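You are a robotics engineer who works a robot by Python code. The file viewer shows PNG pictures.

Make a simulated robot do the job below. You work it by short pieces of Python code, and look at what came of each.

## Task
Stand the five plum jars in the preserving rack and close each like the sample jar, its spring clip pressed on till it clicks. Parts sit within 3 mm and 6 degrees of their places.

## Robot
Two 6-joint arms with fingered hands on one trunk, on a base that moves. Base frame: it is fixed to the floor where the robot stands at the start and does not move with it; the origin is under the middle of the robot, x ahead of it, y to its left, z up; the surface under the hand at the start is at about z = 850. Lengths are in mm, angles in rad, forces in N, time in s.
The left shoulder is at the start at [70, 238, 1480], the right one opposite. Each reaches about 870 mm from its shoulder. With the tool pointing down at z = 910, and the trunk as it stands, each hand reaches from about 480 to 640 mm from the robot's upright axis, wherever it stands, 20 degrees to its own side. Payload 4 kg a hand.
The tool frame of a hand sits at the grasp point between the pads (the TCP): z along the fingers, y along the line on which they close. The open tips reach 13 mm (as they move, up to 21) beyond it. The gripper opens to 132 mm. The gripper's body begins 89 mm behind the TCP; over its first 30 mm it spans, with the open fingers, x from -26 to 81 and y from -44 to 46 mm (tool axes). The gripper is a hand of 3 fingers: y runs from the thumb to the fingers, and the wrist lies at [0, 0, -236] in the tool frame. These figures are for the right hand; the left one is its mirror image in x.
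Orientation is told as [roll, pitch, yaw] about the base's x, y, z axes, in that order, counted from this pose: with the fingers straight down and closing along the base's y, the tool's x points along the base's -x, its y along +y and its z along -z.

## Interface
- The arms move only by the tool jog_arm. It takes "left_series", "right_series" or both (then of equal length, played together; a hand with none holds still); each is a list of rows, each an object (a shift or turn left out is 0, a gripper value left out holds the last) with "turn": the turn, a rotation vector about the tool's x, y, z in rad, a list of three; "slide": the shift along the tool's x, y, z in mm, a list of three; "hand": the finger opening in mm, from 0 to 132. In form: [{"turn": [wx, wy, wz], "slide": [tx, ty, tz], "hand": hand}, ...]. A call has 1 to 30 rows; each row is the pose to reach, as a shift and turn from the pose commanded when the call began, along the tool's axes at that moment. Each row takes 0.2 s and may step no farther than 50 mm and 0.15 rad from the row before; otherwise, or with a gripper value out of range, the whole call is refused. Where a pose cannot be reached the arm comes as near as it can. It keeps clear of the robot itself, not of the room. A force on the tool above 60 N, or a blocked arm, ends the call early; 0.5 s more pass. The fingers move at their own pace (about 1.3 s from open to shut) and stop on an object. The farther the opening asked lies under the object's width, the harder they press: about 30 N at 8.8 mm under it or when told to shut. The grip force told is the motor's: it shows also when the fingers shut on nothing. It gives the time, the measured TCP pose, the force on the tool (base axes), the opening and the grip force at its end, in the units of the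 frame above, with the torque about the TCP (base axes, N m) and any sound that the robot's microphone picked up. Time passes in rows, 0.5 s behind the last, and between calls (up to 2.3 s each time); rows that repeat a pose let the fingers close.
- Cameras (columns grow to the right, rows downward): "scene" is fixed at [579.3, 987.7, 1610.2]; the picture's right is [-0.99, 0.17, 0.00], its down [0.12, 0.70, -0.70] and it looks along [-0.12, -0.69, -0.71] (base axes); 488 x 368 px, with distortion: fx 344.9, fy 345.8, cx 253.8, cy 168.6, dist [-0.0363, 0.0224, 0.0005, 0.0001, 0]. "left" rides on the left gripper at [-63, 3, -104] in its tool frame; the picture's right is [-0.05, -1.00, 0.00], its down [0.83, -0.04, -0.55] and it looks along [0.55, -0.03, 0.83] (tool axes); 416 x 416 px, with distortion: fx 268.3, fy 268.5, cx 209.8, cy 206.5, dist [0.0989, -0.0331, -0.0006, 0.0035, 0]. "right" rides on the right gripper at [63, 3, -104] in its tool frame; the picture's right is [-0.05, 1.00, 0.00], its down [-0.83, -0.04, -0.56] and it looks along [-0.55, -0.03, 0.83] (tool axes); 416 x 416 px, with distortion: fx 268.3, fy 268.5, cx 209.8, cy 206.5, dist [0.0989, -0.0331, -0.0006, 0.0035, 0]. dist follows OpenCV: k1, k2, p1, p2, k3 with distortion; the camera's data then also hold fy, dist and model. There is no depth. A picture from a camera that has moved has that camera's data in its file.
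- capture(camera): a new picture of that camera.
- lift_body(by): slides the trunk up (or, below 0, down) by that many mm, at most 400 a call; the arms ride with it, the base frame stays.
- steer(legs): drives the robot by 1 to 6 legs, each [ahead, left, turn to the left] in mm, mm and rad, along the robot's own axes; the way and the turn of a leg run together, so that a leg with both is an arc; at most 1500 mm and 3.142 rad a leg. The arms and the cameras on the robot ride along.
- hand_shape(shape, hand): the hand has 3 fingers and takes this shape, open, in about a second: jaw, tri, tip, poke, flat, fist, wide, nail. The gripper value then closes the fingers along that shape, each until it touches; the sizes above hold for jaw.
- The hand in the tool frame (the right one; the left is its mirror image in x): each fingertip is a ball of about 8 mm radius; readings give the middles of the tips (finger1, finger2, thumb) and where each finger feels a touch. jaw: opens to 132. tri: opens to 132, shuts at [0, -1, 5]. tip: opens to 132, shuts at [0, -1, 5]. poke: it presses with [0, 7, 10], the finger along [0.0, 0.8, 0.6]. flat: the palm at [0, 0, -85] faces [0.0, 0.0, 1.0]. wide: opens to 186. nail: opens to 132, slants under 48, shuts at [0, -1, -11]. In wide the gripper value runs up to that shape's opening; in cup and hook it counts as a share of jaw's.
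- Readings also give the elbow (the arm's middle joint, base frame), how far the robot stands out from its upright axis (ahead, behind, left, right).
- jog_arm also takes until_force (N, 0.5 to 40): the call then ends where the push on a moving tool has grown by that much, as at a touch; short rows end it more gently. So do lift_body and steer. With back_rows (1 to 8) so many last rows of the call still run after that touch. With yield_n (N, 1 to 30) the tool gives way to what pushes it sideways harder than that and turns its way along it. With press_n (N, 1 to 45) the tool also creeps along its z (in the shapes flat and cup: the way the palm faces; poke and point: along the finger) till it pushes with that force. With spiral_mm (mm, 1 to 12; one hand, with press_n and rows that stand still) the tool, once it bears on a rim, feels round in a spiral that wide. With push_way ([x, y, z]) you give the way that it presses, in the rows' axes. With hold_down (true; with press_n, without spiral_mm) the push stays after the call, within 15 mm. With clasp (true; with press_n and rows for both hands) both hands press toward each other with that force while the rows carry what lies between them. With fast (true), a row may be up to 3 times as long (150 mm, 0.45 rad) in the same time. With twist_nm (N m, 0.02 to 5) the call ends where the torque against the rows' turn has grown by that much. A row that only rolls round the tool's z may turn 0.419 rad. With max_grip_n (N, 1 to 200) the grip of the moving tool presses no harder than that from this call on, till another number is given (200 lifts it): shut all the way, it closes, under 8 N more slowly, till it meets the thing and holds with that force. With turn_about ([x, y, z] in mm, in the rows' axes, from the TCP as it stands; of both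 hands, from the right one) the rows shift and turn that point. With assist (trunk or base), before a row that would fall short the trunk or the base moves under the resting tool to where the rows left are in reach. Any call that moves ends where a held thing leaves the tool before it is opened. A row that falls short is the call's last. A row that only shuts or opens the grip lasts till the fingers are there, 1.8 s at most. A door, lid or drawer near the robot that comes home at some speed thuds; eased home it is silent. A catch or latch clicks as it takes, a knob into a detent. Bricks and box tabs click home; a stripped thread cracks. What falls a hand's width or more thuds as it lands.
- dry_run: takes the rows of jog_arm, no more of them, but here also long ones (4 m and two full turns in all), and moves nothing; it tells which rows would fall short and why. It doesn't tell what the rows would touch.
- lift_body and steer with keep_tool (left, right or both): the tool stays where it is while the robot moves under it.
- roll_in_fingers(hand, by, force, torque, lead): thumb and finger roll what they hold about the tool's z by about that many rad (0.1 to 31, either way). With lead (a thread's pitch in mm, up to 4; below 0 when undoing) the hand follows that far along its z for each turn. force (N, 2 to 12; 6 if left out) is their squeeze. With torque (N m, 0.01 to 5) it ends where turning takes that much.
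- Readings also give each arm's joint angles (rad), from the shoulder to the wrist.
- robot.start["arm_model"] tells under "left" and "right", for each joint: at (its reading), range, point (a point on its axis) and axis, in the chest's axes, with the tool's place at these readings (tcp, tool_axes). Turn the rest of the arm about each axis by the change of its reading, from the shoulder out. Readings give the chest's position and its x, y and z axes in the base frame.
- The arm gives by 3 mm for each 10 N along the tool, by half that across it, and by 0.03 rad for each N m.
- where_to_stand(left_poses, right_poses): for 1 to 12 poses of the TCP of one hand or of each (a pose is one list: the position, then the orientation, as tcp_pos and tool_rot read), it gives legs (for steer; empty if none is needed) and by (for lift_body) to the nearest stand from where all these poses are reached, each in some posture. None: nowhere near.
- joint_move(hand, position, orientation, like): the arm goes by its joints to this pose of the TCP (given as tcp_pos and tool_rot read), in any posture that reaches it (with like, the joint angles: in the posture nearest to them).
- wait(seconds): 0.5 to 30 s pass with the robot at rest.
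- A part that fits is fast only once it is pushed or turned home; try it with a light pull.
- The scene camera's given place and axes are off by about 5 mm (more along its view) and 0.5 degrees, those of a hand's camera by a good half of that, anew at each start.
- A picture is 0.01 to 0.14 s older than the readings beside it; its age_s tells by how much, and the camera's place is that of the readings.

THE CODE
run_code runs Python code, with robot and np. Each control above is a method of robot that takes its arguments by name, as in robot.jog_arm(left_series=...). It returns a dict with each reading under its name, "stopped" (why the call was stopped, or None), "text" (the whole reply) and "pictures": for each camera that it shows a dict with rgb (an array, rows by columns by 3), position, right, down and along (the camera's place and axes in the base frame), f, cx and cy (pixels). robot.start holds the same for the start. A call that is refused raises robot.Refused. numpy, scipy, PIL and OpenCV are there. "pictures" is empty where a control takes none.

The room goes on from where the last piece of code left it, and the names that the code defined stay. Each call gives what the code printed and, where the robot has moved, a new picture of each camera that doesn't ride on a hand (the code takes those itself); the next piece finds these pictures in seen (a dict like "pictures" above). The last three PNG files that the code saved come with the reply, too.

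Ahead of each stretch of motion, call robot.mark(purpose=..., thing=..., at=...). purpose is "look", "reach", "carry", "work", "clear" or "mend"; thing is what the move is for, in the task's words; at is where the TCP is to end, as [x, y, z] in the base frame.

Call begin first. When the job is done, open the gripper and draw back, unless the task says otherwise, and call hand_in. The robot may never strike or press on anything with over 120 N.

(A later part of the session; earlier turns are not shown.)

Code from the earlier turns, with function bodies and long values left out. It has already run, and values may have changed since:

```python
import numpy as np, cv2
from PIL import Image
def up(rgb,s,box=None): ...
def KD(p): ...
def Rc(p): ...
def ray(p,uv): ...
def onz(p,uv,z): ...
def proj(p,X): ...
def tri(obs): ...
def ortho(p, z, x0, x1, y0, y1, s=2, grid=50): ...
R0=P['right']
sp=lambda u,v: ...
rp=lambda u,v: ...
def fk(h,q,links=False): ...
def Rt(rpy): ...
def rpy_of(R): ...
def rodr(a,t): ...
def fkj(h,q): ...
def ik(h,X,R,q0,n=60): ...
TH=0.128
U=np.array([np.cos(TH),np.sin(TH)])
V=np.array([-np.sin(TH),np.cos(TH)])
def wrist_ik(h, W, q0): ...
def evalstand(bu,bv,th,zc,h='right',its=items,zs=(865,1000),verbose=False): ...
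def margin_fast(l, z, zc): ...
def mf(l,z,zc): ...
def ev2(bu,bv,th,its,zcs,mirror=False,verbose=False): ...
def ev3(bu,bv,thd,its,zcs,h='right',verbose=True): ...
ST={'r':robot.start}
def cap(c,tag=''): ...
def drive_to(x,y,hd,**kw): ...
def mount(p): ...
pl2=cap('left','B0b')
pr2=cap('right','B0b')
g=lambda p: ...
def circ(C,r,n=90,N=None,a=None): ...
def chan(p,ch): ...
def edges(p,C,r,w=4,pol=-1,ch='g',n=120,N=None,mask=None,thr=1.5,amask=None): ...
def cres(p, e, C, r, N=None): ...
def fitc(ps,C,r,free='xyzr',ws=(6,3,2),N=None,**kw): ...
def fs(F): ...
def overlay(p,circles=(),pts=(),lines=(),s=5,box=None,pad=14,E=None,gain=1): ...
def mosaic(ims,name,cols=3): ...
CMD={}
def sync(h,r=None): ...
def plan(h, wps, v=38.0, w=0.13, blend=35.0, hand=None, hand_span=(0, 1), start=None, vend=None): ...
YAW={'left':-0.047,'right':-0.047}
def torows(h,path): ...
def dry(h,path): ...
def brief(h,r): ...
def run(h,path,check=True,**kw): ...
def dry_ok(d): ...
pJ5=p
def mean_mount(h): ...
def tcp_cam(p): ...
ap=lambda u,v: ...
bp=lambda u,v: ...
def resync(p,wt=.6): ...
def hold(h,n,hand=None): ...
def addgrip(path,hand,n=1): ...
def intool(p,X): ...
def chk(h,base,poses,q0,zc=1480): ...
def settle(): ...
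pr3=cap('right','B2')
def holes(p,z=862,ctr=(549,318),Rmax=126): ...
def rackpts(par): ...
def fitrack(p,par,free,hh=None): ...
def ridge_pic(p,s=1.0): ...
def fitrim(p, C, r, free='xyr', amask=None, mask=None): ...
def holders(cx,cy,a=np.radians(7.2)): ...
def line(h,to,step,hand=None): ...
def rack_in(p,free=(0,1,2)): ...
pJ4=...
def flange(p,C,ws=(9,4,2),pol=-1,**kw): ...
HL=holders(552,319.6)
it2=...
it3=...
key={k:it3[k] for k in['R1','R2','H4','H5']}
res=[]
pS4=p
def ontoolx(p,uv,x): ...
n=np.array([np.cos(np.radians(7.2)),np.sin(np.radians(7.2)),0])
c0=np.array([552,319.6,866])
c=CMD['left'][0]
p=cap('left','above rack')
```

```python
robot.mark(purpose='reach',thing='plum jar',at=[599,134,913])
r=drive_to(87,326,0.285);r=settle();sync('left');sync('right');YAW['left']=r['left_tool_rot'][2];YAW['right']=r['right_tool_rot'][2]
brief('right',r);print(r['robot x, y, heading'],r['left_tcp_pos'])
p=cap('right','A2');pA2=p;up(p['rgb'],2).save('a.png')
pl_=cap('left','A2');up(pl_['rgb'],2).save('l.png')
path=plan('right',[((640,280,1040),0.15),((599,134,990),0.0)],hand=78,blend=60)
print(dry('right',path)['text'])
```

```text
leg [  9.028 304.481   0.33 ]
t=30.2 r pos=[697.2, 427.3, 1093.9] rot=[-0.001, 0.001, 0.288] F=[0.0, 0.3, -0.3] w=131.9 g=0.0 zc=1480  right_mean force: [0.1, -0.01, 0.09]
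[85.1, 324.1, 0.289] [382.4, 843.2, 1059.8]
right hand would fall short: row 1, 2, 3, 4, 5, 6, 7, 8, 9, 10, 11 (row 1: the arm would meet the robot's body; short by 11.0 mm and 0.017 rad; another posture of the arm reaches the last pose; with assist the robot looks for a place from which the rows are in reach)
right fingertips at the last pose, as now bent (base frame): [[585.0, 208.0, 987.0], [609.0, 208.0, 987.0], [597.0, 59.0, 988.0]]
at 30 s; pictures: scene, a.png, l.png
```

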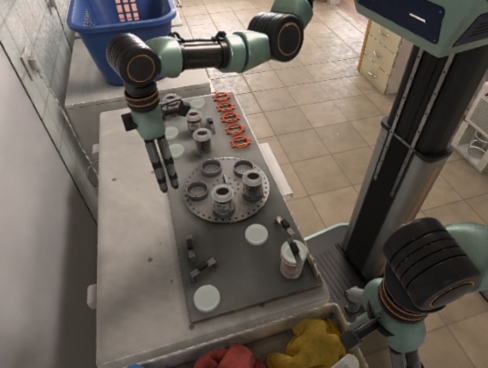

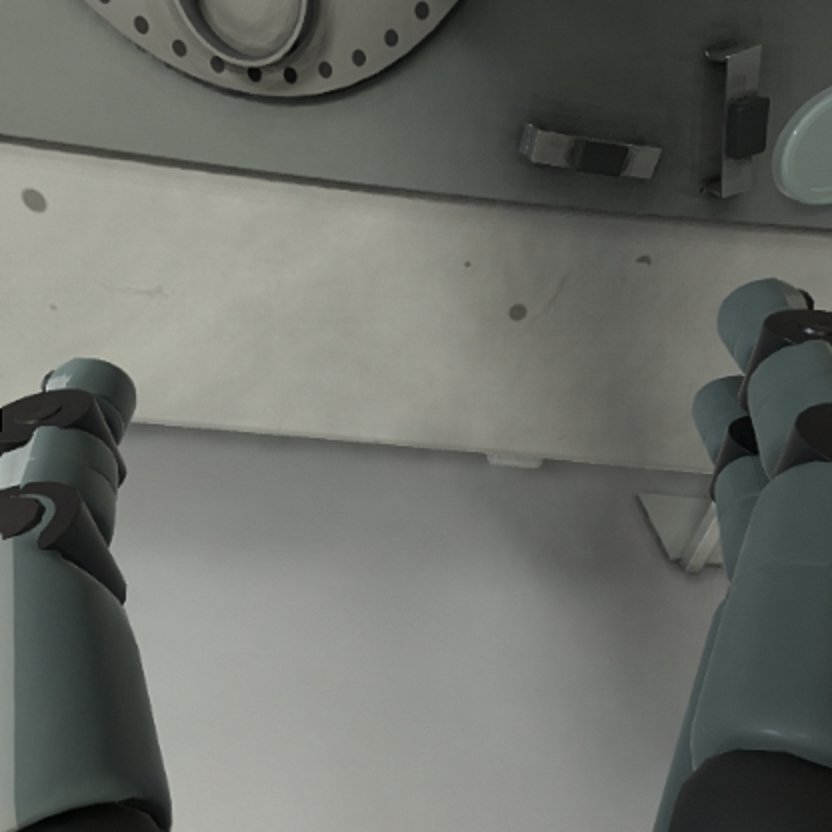

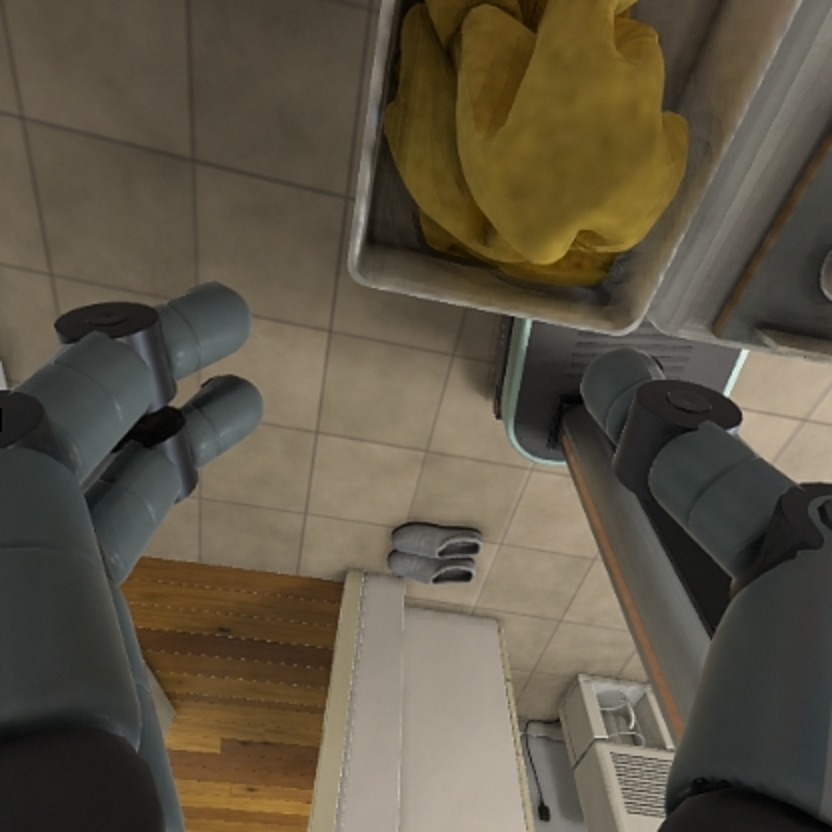

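```python
def probe(h,pts):
    path=[(np.array(p_,float),np.array([0,0,y]) if np.isscalar(y) else np.array(y),None) for p_,y in pts]
    t=dry(h,path)['text'].split('\n')[0];return t[:230]
def r2w(l,r=None):
    r=r or ST['r'];bx,by,hd=r['robot x, y, heading'];c,s=np.cos(hd),np.sin(hd);return np.array([bx+c*l[0]-s*l[1],by+s*l[0]+c*l[1],l[2]])
w0=(r2w((610,-200,1060)),.288)
print(probe('right',[w0]))
w1=((599,134,990),0.0)
print(probe('right',[w0,w1]))
for n in ['H1','H2','H3']:
    for z in(990,955,919):
        print(n,z,probe('right',[w0,w1,((*HL[n],z),0.)]))
for x in (330,380,450,520):
    for z in (990,920):
        ok=None
        for y in range(-260,-60,20):
            t=probe('right',[w0,(r2w((x,-330,z)),.288),(r2w((x,y,z)),.288)])
            if 'every' in t: ok=y
            else: break
        print(x,z,ok,t[30:120])
```

```text
every row is in reach
every row is in reach
H1 990 right hand would fall short: row 3 (row 3: the arm would meet the robot's body; short by 22.0 mm and 0.0 rad; no clear posture reaches the last pose from here; it does with the base 71.0 mm ahead and 71.0 to the left; it does with
H1 955 right hand would fall short: row 3 (row 3: the arm would meet the robot's body; short by 14.0 mm and 0.0 rad; no clear posture reaches the last pose from here; it does with the base 71.0 mm ahead and 71.0 to the left; it does with
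H1 919 every row is in reach
H2 990 every row is in reach
H2 955 every row is in reach
H2 919 every row is in reach
H3 990 right hand would fall short: row 3 (row 3: the arm would meet the robot's body; short by 26.0 mm and 0.0 rad; no clear posture reaches the last pose from here; it does with the base 71.0 mm ahead and 71.0 to the left; it does with
H3 955 right hand would fall short: row 3 (row 3: the arm would meet the robot's body; short by 23.0 mm and 0.0 rad; no clear posture reaches the last pose from here; it does with the base 71.0 mm ahead and 71.0 to the left; it does with
H3 919 right hand would fall short: row 3 (row 3: the arm would meet the robot's body; short by 17.0 mm and 0.0 rad; no clear posture reaches the last pose from here; it does with the base 71.0 mm ahead and 71.0 to the left; it does with
330 990 -220 ow 3 (row 3: the arm would meet the robot's body; short by 8.0 mm and 0.0 rad; no clear po
330 920 -200 ow 3 (row 3: the arm would meet the robot's body; short by 16.0 mm and 0.0 rad; no clear p
380 990 -200 ow 3 (row 3: the arm would meet the robot's body; short by 19.0 mm and 0.0 rad; no clear p
380 920 -200 ow 3 (row 3: the arm would meet the robot's body; short by 7.0 mm and 0.0 rad; no clear po
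450 990 -200 ow 3 (row 3: the arm would meet the robot's body; short by 6.0 mm and 0.0 rad; no clear po
450 920 -180 ow 3 (row 3: the arm would meet the robot's body; short by 13.0 mm and 0.0 rad; no clear p
520 990 -180 ow 3 (row 3: the arm would meet the robot's body; short by 8.0 mm and 0.0 rad; no clear po
520 920 -160 ow 3 (row 3: the arm would meet the robot's body; short by 16.0 mm and 0.0 rad; no clear p
at 30 s; pictures: scene
```

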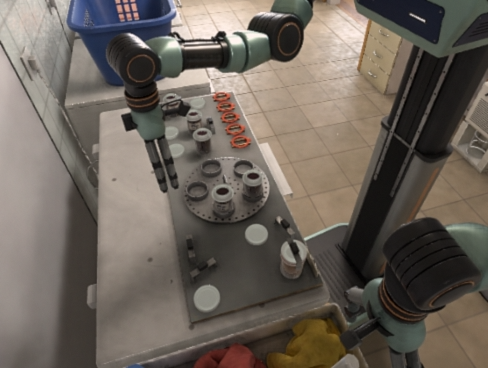

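```python
for x,y,z in[(330,-208,990),(380,-199,990),(450,-186,990),(520,-168,990),(330,-196,920),(380,-187,920),(450,-173,920),(520,-156,920)]:
    q=wrist_ik('right',np.array([x-3.6,y-2,z+236-1480]),[.3,.3,0,1.3,0,0,0])[0];print(x,z,q[[0,1,3]].round(3))
def marg(h,l,z,zc):
    q,e,q6,sv,el=wrist_ik(h,np.array([l[0]-3.6,l[1]-2,z+236-zc]),[0.3,0.3,0,1.3,0,0,0])
    if e>1: return(-1,'no')
    lim=-.125-max(0,q[0]+.1)*.15
    return min([(q[0]+1.15,'q1'),(q[1]-lim,'body'),((q[3]-.35),'ext'),(2.51-q[3],'q4'),(2.0-q6,'q6'),(sv/150-.2,'sv')])
def ev4(bu,bv,thd,its,zcs,h='right',verbose=True):
    th=np.radians(thd); b=bu*U+bv*V; hd=th+TH; c,s=np.cos(hd),np.sin(hd); W=[]
    if verbose: print('base',b.round(),round(hd,3),zcs)
    for n,(x,y) in its.items():
        d=np.array([x,y])-b; l=np.array([c*d[0]+s*d[1],-s*d[0]+c*d[1]])
        zs=(920,1000) if n[0]=='H' else ((913,985) if n[0]=='J' else (870,960))
        row=[min(marg(h,l,z,zc) for z in zs) for zc in zcs];W.append([a[0] for a in row])
        if verbose: print(n,l.round(),' '.join('%5.2f %-4s'%a for a in row))
    return np.array(W)
key={k:it2[k] for k in['R5','J1','LB','LA','H1','H3']};res=[]
for thd in [0,3,6,9,12]:
    th=np.radians(thd);bm=432-26-(235*np.cos(th)+205*np.sin(th))
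    for bu in [bm,bm-15]:
      for bv in [340,360,380,400,420]:
        W=ev4(bu,bv,thd,key,[1450,1480],verbose=False).max(1)
        res.append((round(float(W.min()),2),W.round(2),thd,round(bu),bv))
for x in sorted(res,key=lambda x:-x[0])[:6]: print(x)
```

```text
330 990 [-0.256 -0.161  2.113]
380 990 [-0.097 -0.17   1.964]
450 990 [ 0.119 -0.171  1.721]
520 990 [ 0.343 -0.175  1.419]
330 920 [-0.275 -0.169  1.903]
380 920 [-0.118 -0.174  1.759]
450 920 [ 0.105 -0.175  1.513]
520 920 [ 0.348 -0.175  1.187]
(0.09, array([0.22, 0.15, 0.24, 0.31, 0.1 , 0.09]), 6, 151, 400)
(0.09, array([0.15, 0.14, 0.19, 0.32, 0.14, 0.09]), 9, 127, 380)
(0.05, array([0.11, 0.25, 0.27, 0.4 , 0.09, 0.05]), 9, 127, 360)
(0.04, array([0.29, 0.15, 0.19, 0.34, 0.06, 0.04]), 6, 136, 380)
(0.03, array([0.18, 0.27, 0.32, 0.4 , 0.04, 0.03]), 6, 151, 380)
(0.02, array([0.33, 0.17, 0.24, 0.33, 0.02, 0.03]), 3, 161, 400)
at 30 s; pictures: none, as the robot has not moved
```

```python
w=r2w((605,-175,1070));print(w)
path=plan('right',[(w,0.1),((599,134,992),-0.35)],hand=78,blend=45)
r=run('right',path)
p=cap('right','J3 hover');pJ3=p;up(p['rgb'],2.5).save('r.png');print(mount(p))
```

```text
[ 714.88417761  328.77863624 1070.        ]
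t=33.4 r pos=[596.5, 135.0, 993.6] rot=[0.002, -0.001, -0.348] F=[0.2, -0.8, 0.3] w=77.7 g=0.0 zc=1480  right joints allow a turn about the tool's z of: [3.84, -2.094]
(array([  63.01,    2.95, -104.46]), array([-0.4525, -0.4771,  1.5701]))
at 33 s; pictures: scene, r.png
```

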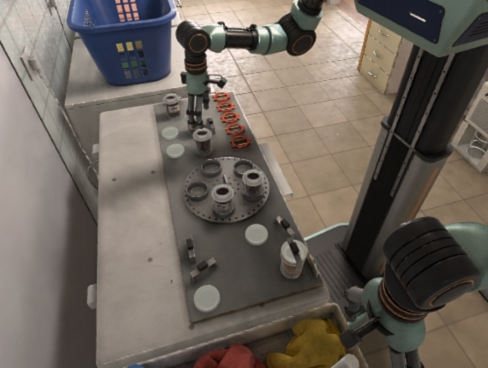

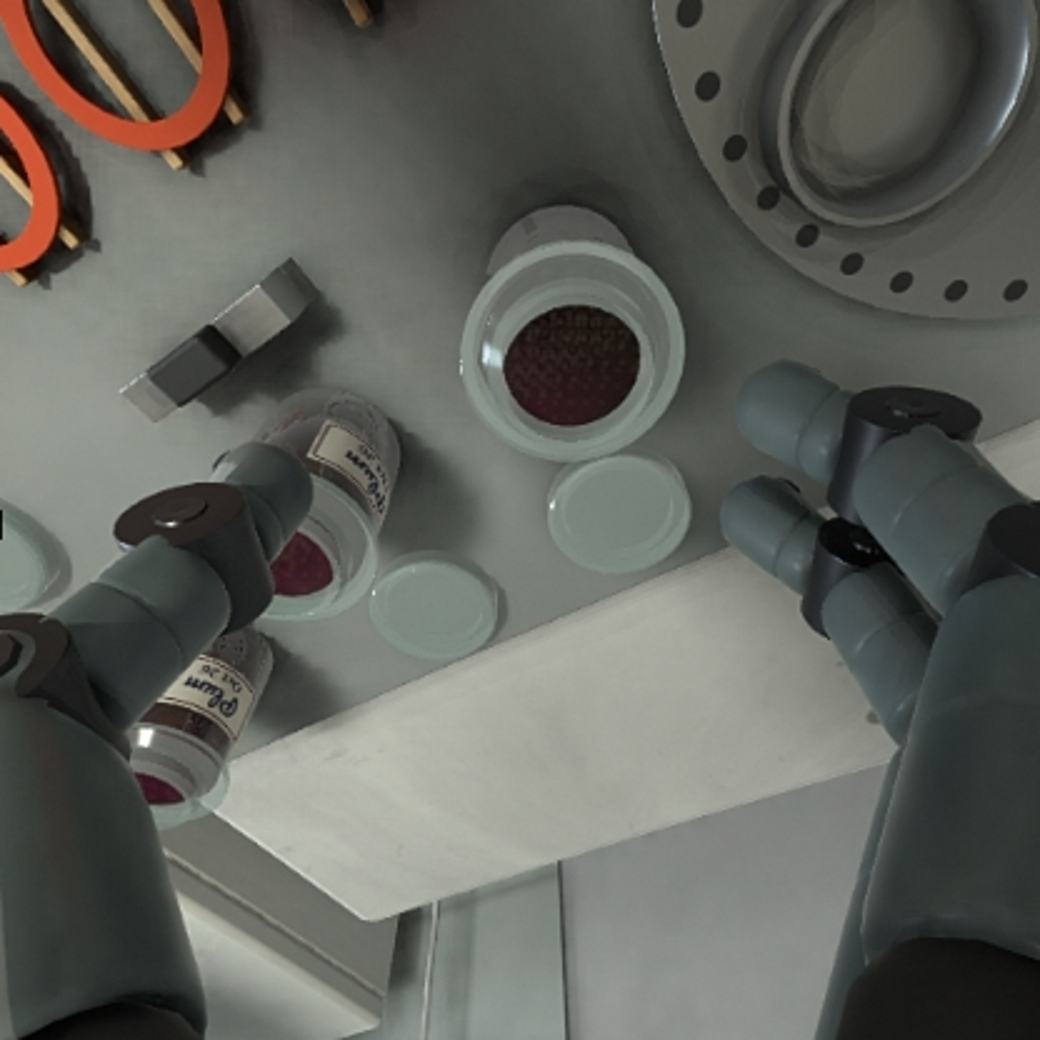

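```python
C0=onz(pJ3,rp(573,350),929.5);F=flange(pJ3,C0);par=rack_in(pJ3);print(rack_in(pJ3,(0,1)))
print(fs(fitc([R0,pr2,pr3],(701,-67,930),29,ws=(5,3,2))))
for p_ in [R0,pr2,pr3]: flange(p_,(700.6,-67.3,929.8),ws=(5,3,2))
Image.fromarray(overlay(pJ3,[(F['C'],29)],E=F['E'][0],s=None)).save('a.png')
print(tcp_cam(pJ3)[0],pJ3['tcp'])
```

```text
flange C=[601.9 145.3 930. ] r=29.00 n=119 inl=105 med=0.18
rack [551.3 318.2 868.3] 97.2 6 0.14
rack [552.1 318.9 866. ] 97.2 6 0.34
[5.52053839e+02 3.18946172e+02 8.66000000e+02 1.69646003e+00
 1.16000000e+02 3.60000000e+01 1.80000000e+01 1.69646003e+00
 6.49262482e-01]
C=[699.8 -67.1 930.6] r=28.85 n=346 inl=306 med=0.32
flange C=[700.7 -67.5 930.4] r=29.00 n=120 inl=120 med=0.20
flange C=[700.4 -67.6 928.8] r=29.00 n=117 inl=103 med=0.15
flange C=[699.5 -67.1 929.6] r=29.00 n=120 inl=120 med=0.01
[595.37778385 134.29693627 993.0598693 ] [596.5 135.  993.6]
at 33 s; pictures: a.png
```

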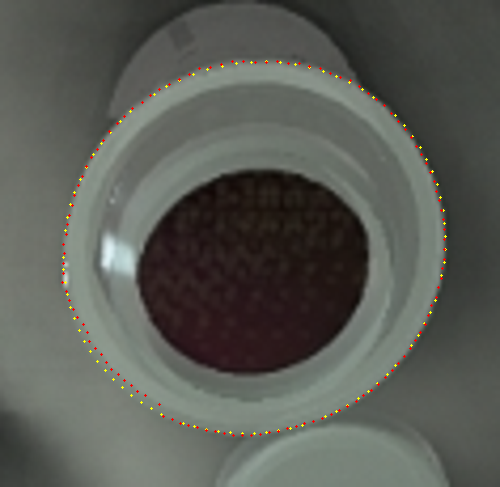

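```python
def ydir(yaw): return np.array([-np.sin(yaw),np.cos(yaw)])
def pick_jar(h,p,J,yaw):
    resync(p);T=J[:2]-1.2*ydir(yaw)
    path=plan(h,[((T[0],T[1],958),yaw),((T[0],T[1],913),yaw)],v=28,blend=15,hand=75)
    r=run(h,addgrip(path,30),max_grip_n=20)
    p=cap(h,'jar grip');up(p['rgb'],2.5).save('r.png')
    F=flange(p,np.r_[J[:2],tcp_cam(p)[0][2]+16],ws=(7,3,2),pol=0);jt=intool(p,F['C']);print('in tool',jt.round(1),r[h+'_fingertips'])
    Image.fromarray(overlay(p,[(F['C'],29)],E=F['E'][0],s=None)).save('a.png')
    return p,F,jt
pg,F,jt=pick_jar('right',pJ3,F['C'],-0.35);par=rack_in(pg)
```

```text
t=36.0 r pos=[603.8, 144.5, 913.1] rot=[0.002, -0.001, -0.348] F=[0.4, -0.4, 1.0] w=45.4 g=20.2 zc=1480  right_touch: [[10.1, 26.3, 5.2], [-9.4, 25.7, 4.8], [0.1, -23.9, 2.8]] ; right joints allow a turn about the tool's z of: [3.84, -1.92]
flange C=[603.3 143.8 930.5] r=29.00 n=112 inl=100 med=0.18
in tool [ -0.6   0.4 -18. ] [[11.7, 30.6, 5.6], [-12.1, 29.9, 4.9], [-0.4, -30.3, 3.1]]
rack [552.6 317.9 868.8] 97.2 4 0.2
at 36 s; pictures: scene, r.png, a.png
```

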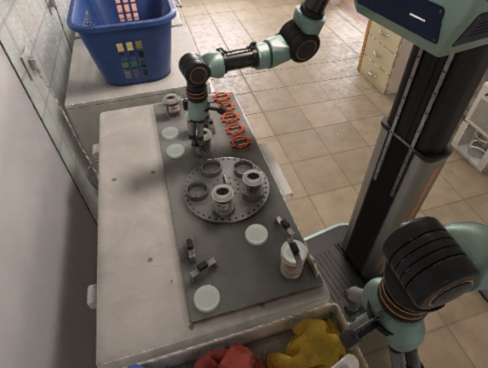

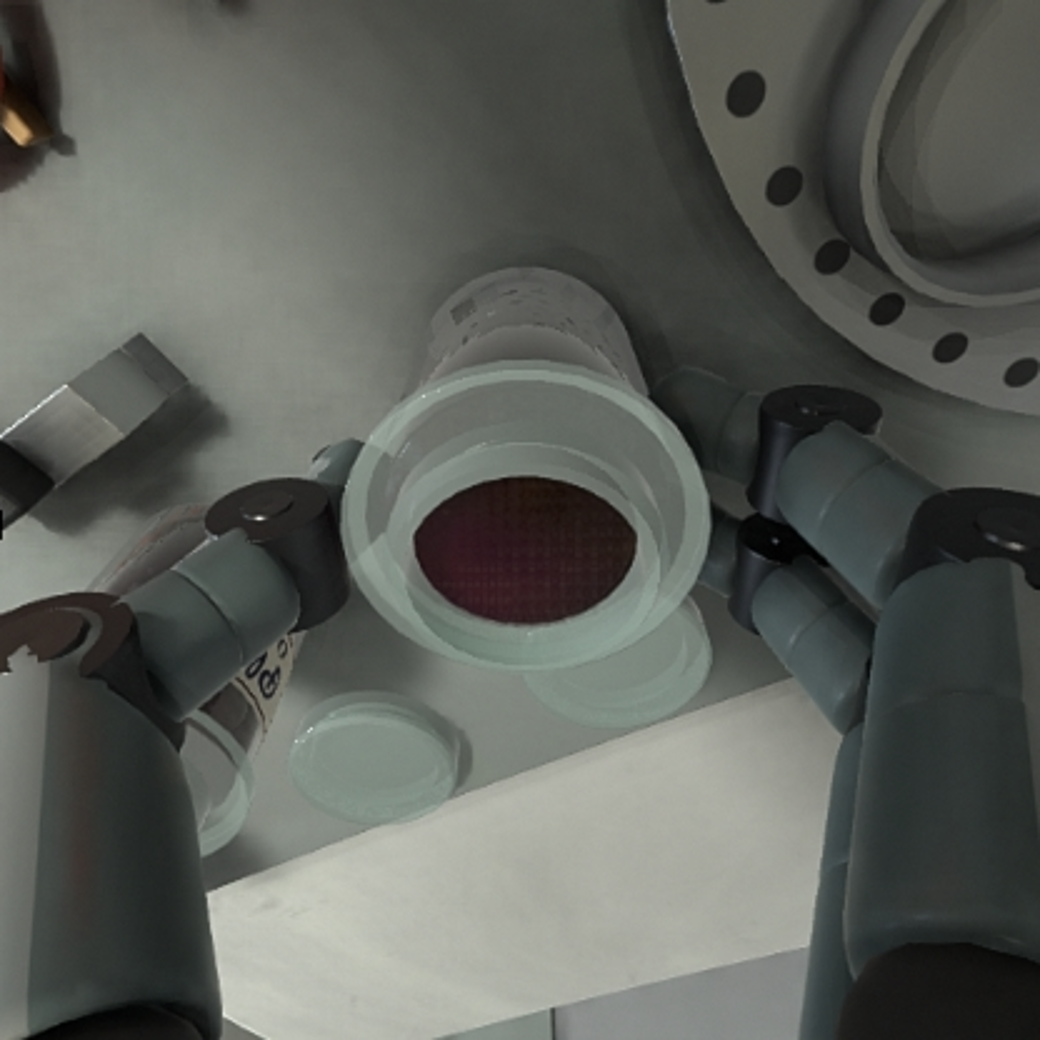

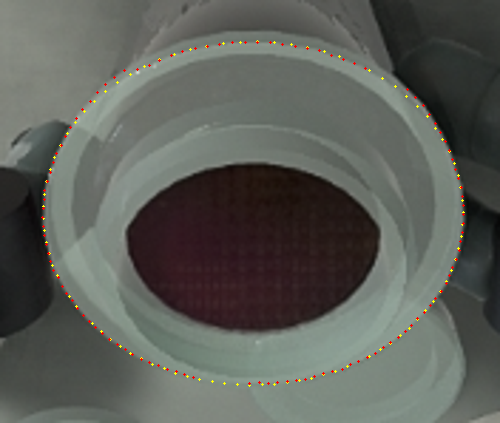

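```python
def set_jar(h,name,T,yaw,jt,pre):
    robot.mark(purpose='carry',thing='plum jar',at=[float(T[0]),float(T[1]),919])
    r=run(h,plan(h,pre+[((T[0],T[1],954),yaw),((T[0],T[1],941),yaw)],blend=[20]*len(pre)+[10],v=34))
    r=run(h,line(h,(T[0],T[1],913),5),until_force=4)
    p=cap(h,'jar set');up(p['rgb'],2.5).save('r.png')
    par=rack_in(p);Tc,Rc_=tcp_cam(p);F=flange(p,Tc+Rc_@jt,ws=(4,3,2),pol=0);off=F['C'][:2]-holders(*par[:2])[name]
    print('off centre',off.round(1),'flange over plate',round(F['C'][2]-par[2],1));return p,off
def tcp_for(X,yaw,jt):
    return np.array(X[:2])-(Rt([0,0,yaw])@jt)[:2]
resync(pg);c=CMD['right'][0];HL=holders(552.2,319.0)
T=tcp_for(HL['H2'],-0.35,jt);print(T)
ps,off=set_jar('right','H2',T,-0.35,jt,[((c[0],c[1],954),None)])
```

```text
[586.45166245 244.65266487]
t=37.7 r pos=[586.2, 244.1, 942.1] rot=[0.0, -0.001, -0.348] F=[-0.4, 0.3, -1.8] w=44.6 g=19.9 zc=1480  right_touch: [[10.1, 26.1, 4.8], [-10.0, 24.8, 4.8], [-0.5, -24.7, 3.8]] ; right joints allow a turn about the tool's z of: [3.84, -1.92]
t=39.5 r pos=[587.6, 243.4, 919.7] rot=[0.002, -0.001, -0.348] F=[0.0, -0.8, -0.7] w=44.5 g=20.5 zc=1480 | STOP stopped in row 6 (right hand): the force on the tool changed by as much as was asked; the commanded pose now lies on the row's line, as far along as the tool got right_touch: [[9.0, 25.2, 5.7], [-9.9, 25.2, 5.3], [0.5, -23.9, 2.9]] ; right joints allow a turn about the tool's z of: [3.84, -1.92] ; stopped in row 6 (right hand): the force on the tool changed by as much as was asked; the commanded pose now lies on the row's line, as far along as the tool got
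rack [553.2 317.3 867.6] 97.2 12 0.22
flange C=[587.4 243.7 937.1] r=29.00 n=108 inl=90 med=0.22
off centre [-0.7  0.6] flange over plate 69.5
at 40 s; pictures: scene, r.png
```

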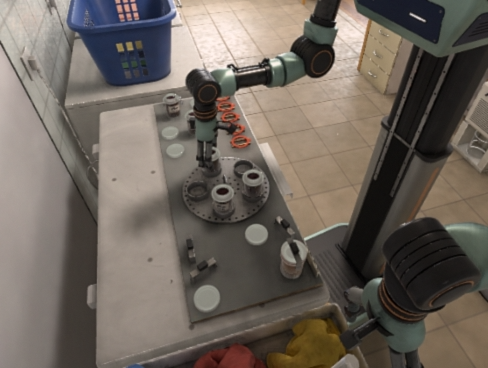

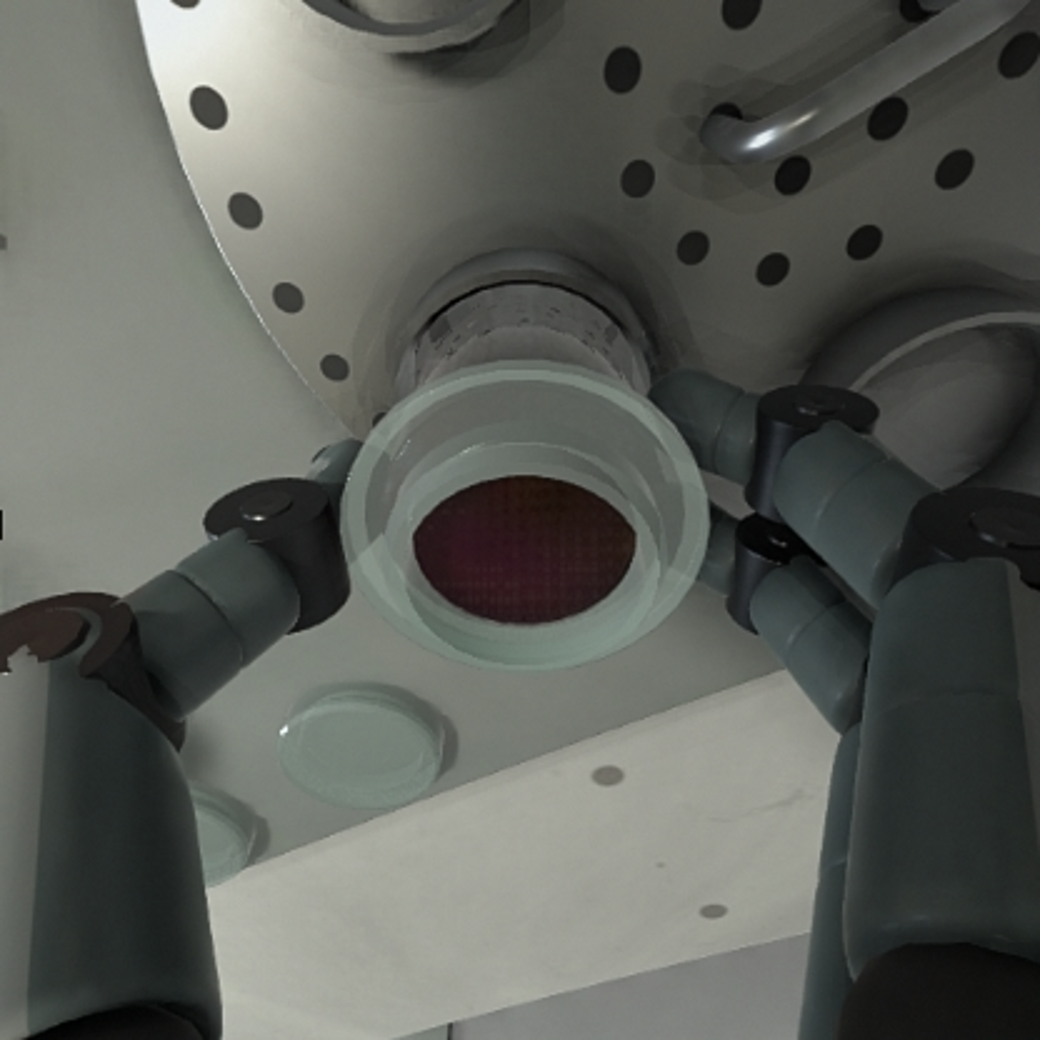

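```python
def release(h,p,thing,opening,zup):
    resync(p);c=CMD[h][0].copy()
    robot.mark(purpose='clear',thing=thing,at=[float(c[0]),float(c[1]),float(c[2])])
    r=run(h,hold(h,1,opening),check=False);return c
print(probe('right',[((587,244,980),-.35),((700,-68,980),.03),((700,-68,913),.03)]))
c=release('right',ps,'plum jar',75,978)
robot.mark(purpose='reach',thing='plum jar',at=[700,-68,913])
r=run('right',plan('right',[((c[0],c[1],982),None),((700.3,-68.5,980),0.03)],blend=25))
p=cap('right','J1 hover');pJ1=p;up(p['rgb'],2.5).save('r.png')
F=flange(p,(700.3,-67.4,930));Image.fromarray(overlay(p,[(F['C'],29)],E=F['E'][0],s=None)).save('a.png')
```

```text
every row is in reach
t=41.2 r pos=[587.2, 243.8, 919.8] rot=[0.002, -0.001, -0.348] F=[0.3, 0.2, -0.6] w=74.2 g=0.0 zc=1480  right_mean force: [0.47, -0.23, 0.07] ; right joints allow a turn about the tool's z of: [3.84, -1.92]
t=44.6 r pos=[700.5, -67.6, 980.9] rot=[0.002, 0.005, 0.025] F=[1.0, -0.1, -0.3] w=74.3 g=0.1 zc=1479  right joints allow a turn about the tool's z of: [4.538, -1.396]
flange C=[699.1 -68.1 929.8] r=29.00 n=120 inl=103 med=0.27
at 45 s; pictures: scene, r.png, a.png
```

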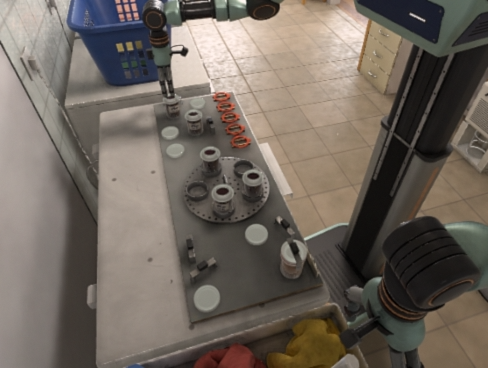

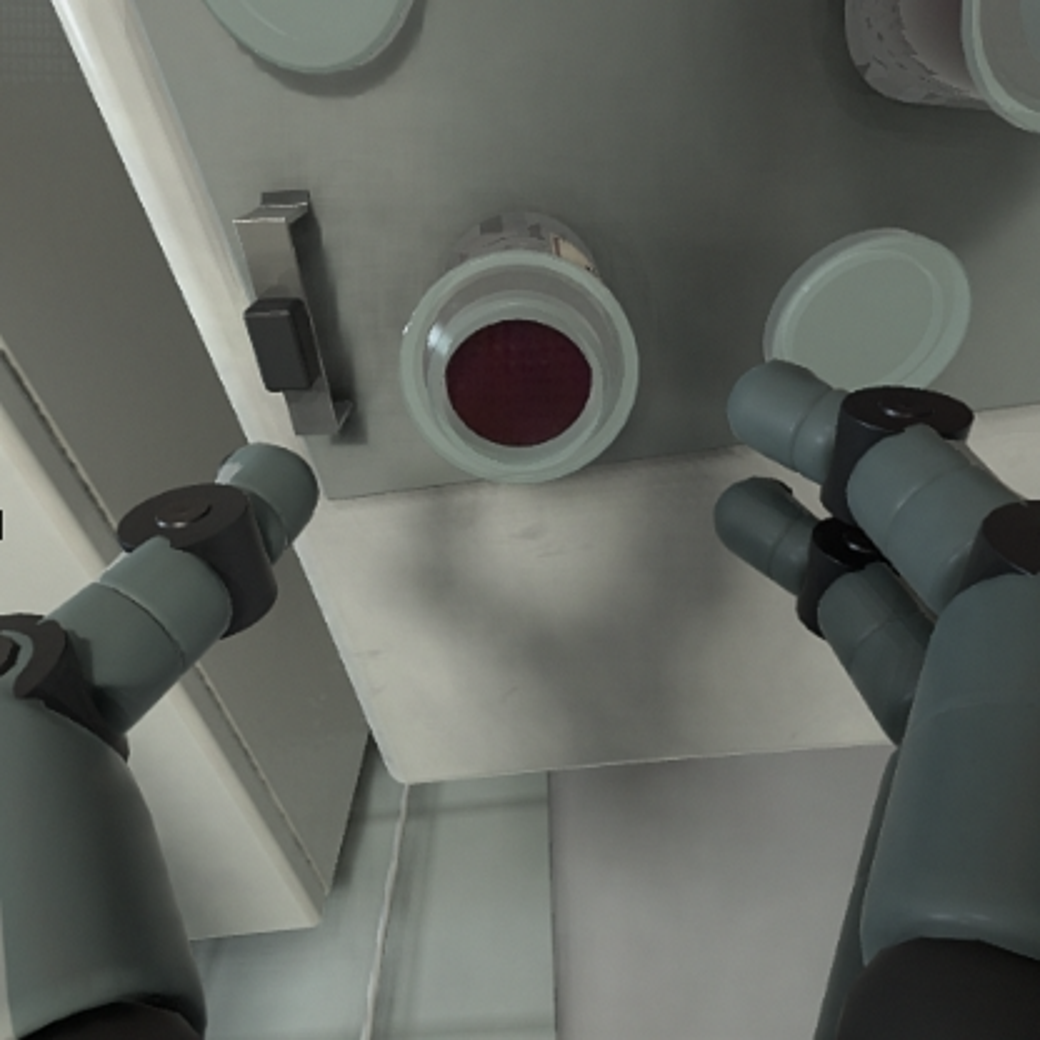

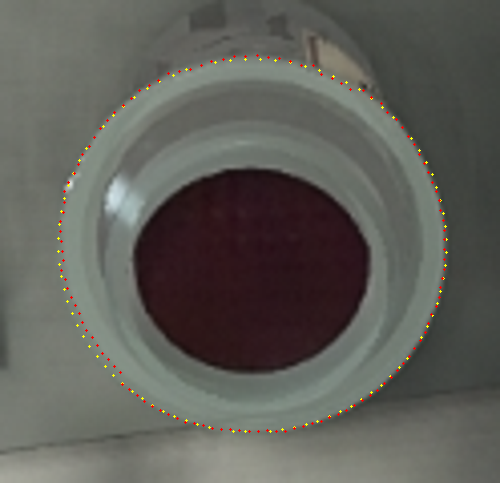

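```python
pg,F,jt=pick_jar('right',pJ1,F['C'],0.03)
assert ST['r']['right_grip_force']>15 and np.linalg.norm(jt[:2])<3
def pre_drive(post,new):
    # where the hand must be now so that the drive to `new` takes it to `post`
    bx,by,hd=ST['r']['robot x, y, heading'];d=np.array(post[:2])-new[:2];a=hd-new[2];c,s=np.cos(a),np.sin(a)
    return np.array([bx+c*d[0]-s*d[1],by+s*d[0]+c*d[1],post[2]])
def after_drive():
    r=settle()
    for h in('left','right'):
        sync(h);y=r[h+'_tool_rot'][2];YAW[h]=y+2*np.pi*np.round((YAW[h]-y)/(2*np.pi))
    print(r['robot x, y, heading']);return r
A1=np.array([94.7,400.4,0.25]);w=pre_drive((682,275,954),A1);print(w)
resync(pg);c=CMD['right'][0]
robot.mark(purpose='carry',thing='plum jar',at=[633,329,919])
r=run('right',plan('right',[((c[0],c[1],954),None),((702,90,954),None),(w,0.069)],blend=[22,40]))
drive_to(*A1);r=after_drive();brief('right',r)
p=cap('right','near H1');up(p['rgb'],2.5).save('r.png');par=rack_in(p)
```

```text
t=47.6 r pos=[699.2, -69.8, 913.5] rot=[0.004, 0.005, 0.025] F=[-1.7, 0.1, -0.2] w=44.7 g=20.0 zc=1479  right_touch: [[9.5, 26.4, 5.4], [-9.4, 25.4, 5.0], [-1.0, -24.0, 3.8]] ; right joints allow a turn about the tool's z of: [4.712, -1.222]
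flange C=[700.3 -69.5 930.4] r=29.00 n=115 inl=97 med=0.28
in tool [ -1.9   0.8 -17.8] [[11.3, 30.0, 5.4], [-12.6, 32.0, 5.4], [0.6, -29.8, 3.8]]
[676.74277529 221.69424871 954.        ]
t=50.8 r pos=[676.8, 222.3, 953.5] rot=[-0.002, 0.006, 0.062] F=[-0.1, 0.1, -1.7] w=44.5 g=20.0 zc=1480  right_touch: [[8.4, 26.8, 5.6], [-8.8, 26.3, 4.6], [-0.9, -23.5, 3.7]] ; right joints allow a turn about the tool's z of: [4.363, -1.571]
leg [ 2.9477e+01  7.1032e+01 -3.6000e-02]
[93.7, 400.8, 0.249]
t=53.0 r pos=[682.9, 278.3, 953.1] rot=[-0.001, 0.005, 0.025] F=[0.2, 0.0, -1.9] w=44.5 g=19.4 zc=1480  right_mean force: [-0.17, -0.35, -2.1] ; right_touch: [[9.2, 25.6, 4.1], [-8.5, 25.7, 5.0], [-1.3, -23.9, 3.8]]
rack [553.9 319.  868.5] 97.2 8 0.14
at 53 s; pictures: scene, a.png, r.png
```

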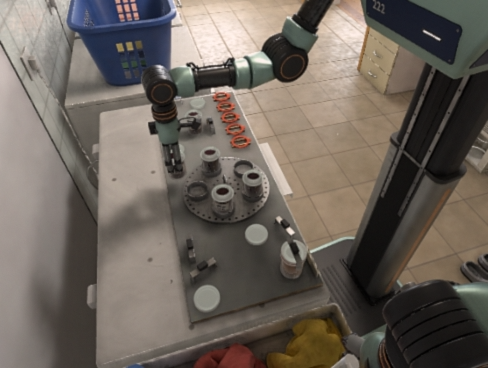

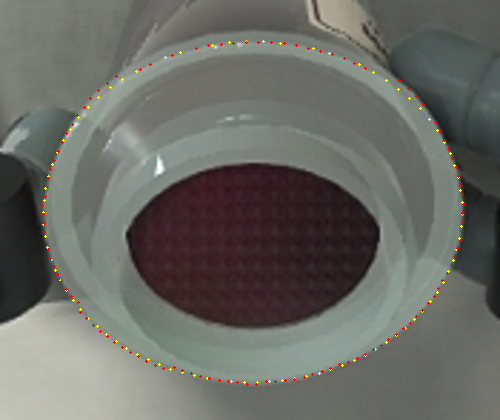

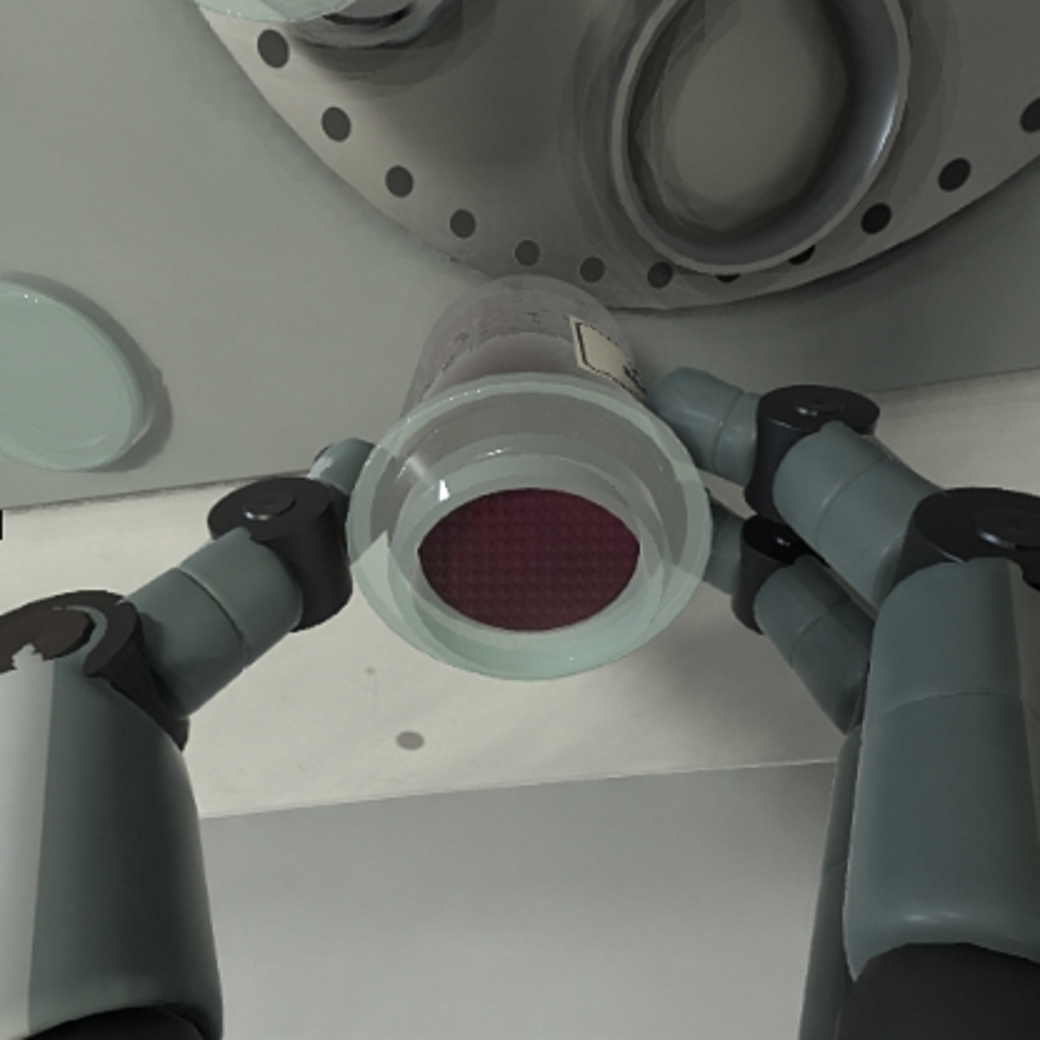

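```python
resync(p,wt=.9);T=tcp_for(holders(*par[:2])['H1'],0.025,jt);print(T)
ps,off=set_jar('right','H1',T,0.025,jt,[((T[0]+22,T[1]-14,954),None)])
```

```text
[633.32939561 328.36418912]
t=54.4 r pos=[632.7, 327.7, 941.4] rot=[-0.001, 0.005, 0.025] F=[-0.2, -0.5, -1.9] w=44.5 g=19.4 zc=1480  right_touch: [[8.6, 26.1, 5.3], [-8.7, 25.5, 4.9], [-0.7, -24.4, 4.3]] ; right joints allow a turn about the tool's z of: [4.189, -1.571]
t=56.2 r pos=[633.3, 328.4, 920.0] rot=[-0.001, 0.005, 0.025] F=[-0.2, -0.4, -1.3] w=45.0 g=20.2 zc=1480 | STOP stopped in row 6 (right hand): the force on the tool changed by as much as was asked; the commanded pose now lies on the row's line, as far along as the tool got right_touch: [[8.4, 25.2, 5.7], [-8.0, 26.2, 5.3], [-1.5, -24.4, 4.0]] ; right joints allow a turn about the tool's z of: [4.189, -1.571] ; stopped in row 6 (right hand): the force on the tool changed by as much as was asked; the commanded pose now lies on the row's line, as far along as the tool got
rack [552.1 317.7 866.6] 97.2 10 0.24
flange C=[634.4 328.2 936.5] r=29.00 n=107 inl=83 med=0.38
off centre [0.9 0.2] flange over plate 69.9
at 56 s; pictures: scene, r.png
```

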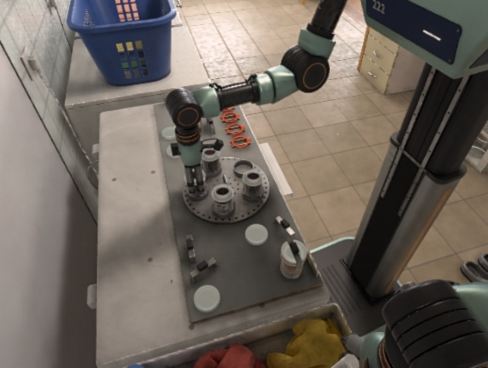

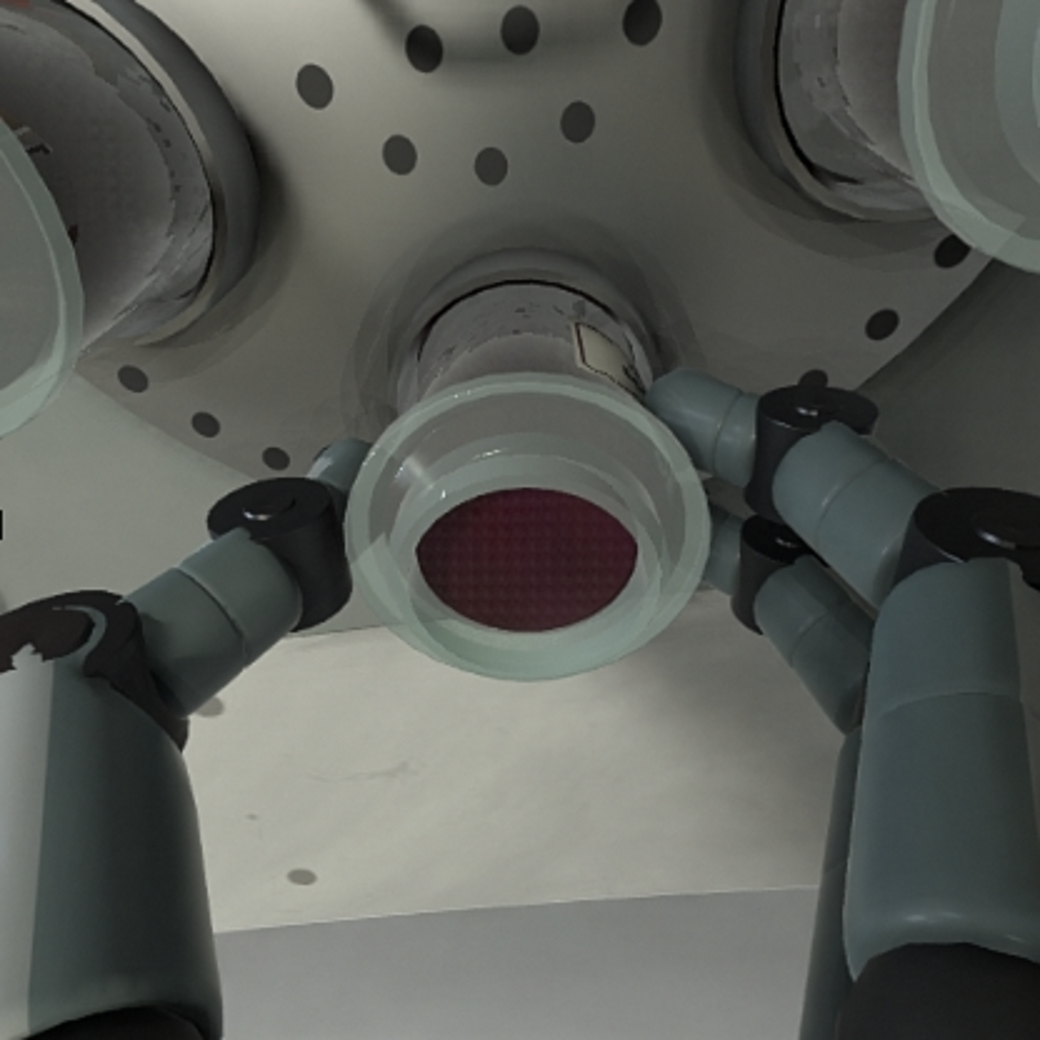

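```python
c=release('right',ps,'plum jar',72,978)
robot.mark(purpose='reach',thing='plum jar',at=[627,42,913])
r=run('right',plan('right',[((c[0],c[1],985),None),((627,42,982),-0.82)],blend=22,hand=76,hand_span=(.3,1)))
p=cap('right','J2 hover');pJ2=p;up(p['rgb'],2.5).save('r.png')
F=flange(p,(627,42,930));Image.fromarray(overlay(p,[(F['C'],29)],E=F['E'][0],s=None)).save('a.png')
```

```text
t=57.4 r pos=[632.5, 327.6, 919.8] rot=[-0.001, 0.003, 0.025] F=[-0.4, 0.6, 0.0] w=70.9 g=0.2 zc=1480  right_mean force: [0.01, -0.04, -0.61] ; right joints allow a turn about the tool's z of: [4.189, -1.571]
t=60.7 r pos=[626.0, 41.7, 983.2] rot=[0.003, -0.003, -0.814] F=[0.4, 0.5, -0.4] w=75.0 g=0.1 zc=1480  right joints allow a turn about the tool's z of: [3.491, -2.443]
flange C=[626.6  41.5 929.7] r=29.00 n=109 inl=88 med=0.25
at 61 s; pictures: scene, r.png, a.png
```

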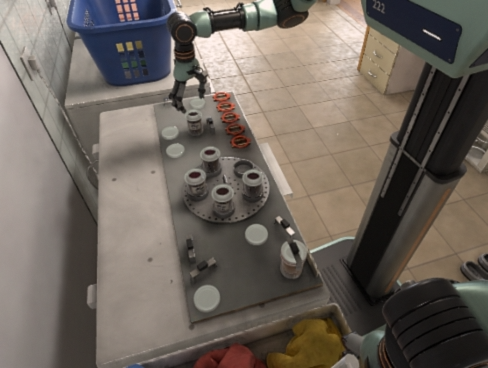

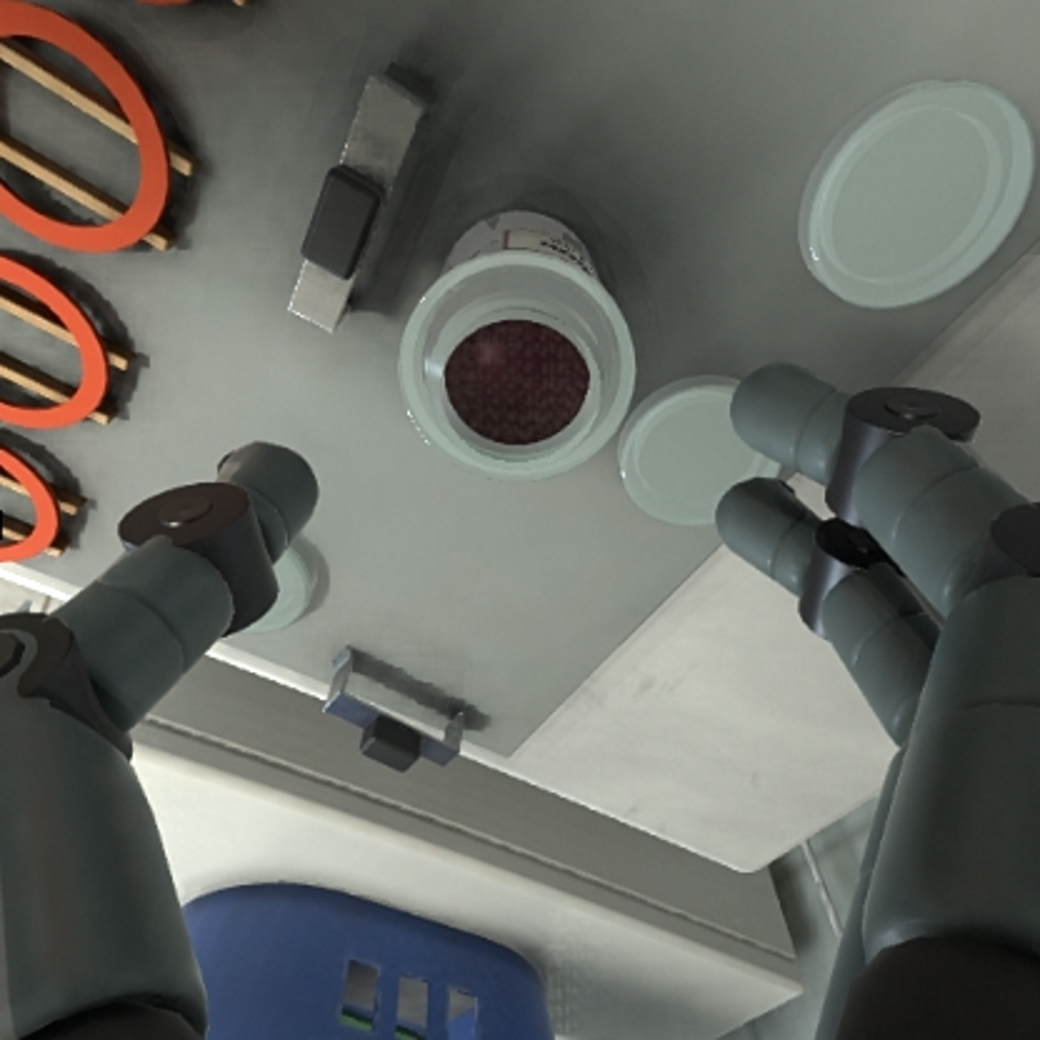

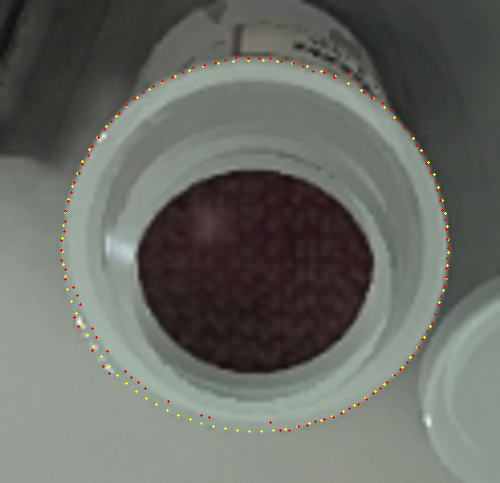

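```python
pg,F,jt=pick_jar('right',pJ2,F['C'],-0.82);pJ2g=pg
assert ST['r']['right_grip_force']>15 and np.linalg.norm(jt[:2])<3
resync(pg);c=CMD['right'][0]
robot.mark(purpose='carry',thing='plum jar',at=[492,263,919])
r=run('right',plan('right',[((c[0],c[1],966),None),((512,212,964),None)],blend=14))
p=cap('right','near H3');pH3=p;up(p['rgb'],2.5).save('r.png');par=rack_in(p)
```

```text
t=63.3 r pos=[626.4, 40.0, 914.1] rot=[0.003, -0.003, -0.814] F=[-0.5, -0.1, 0.1] w=45.1 g=19.6 zc=1480  right_touch: [[10.1, 24.9, 4.5], [-9.5, 24.7, 5.0], [-1.2, -23.9, 4.1]] ; right joints allow a turn about the tool's z of: [3.665, -2.269]
flange C=[624.7  41.1 929.9] r=29.00 n=104 inl=69 med=0.57
in tool [  0.7   0.6 -17.3] [[12.3, 29.4, 5.6], [-12.1, 30.5, 4.8], [-0.2, -29.7, 3.1]]
t=65.6 r pos=[510.3, 212.6, 963.2] rot=[0.003, -0.003, -0.814] F=[1.5, 0.4, -2.7] w=43.7 g=20.2 zc=1479  right_touch: [[9.6, 25.1, 4.8], [-9.9, 25.0, 5.3], [-0.5, -24.1, 4.3]] ; right joints allow a turn about the tool's z of: [3.316, -2.443]
rack [551.1 316.6 867.6] 97.2 8 0.19
at 66 s; pictures: scene, a.png, r.png
```

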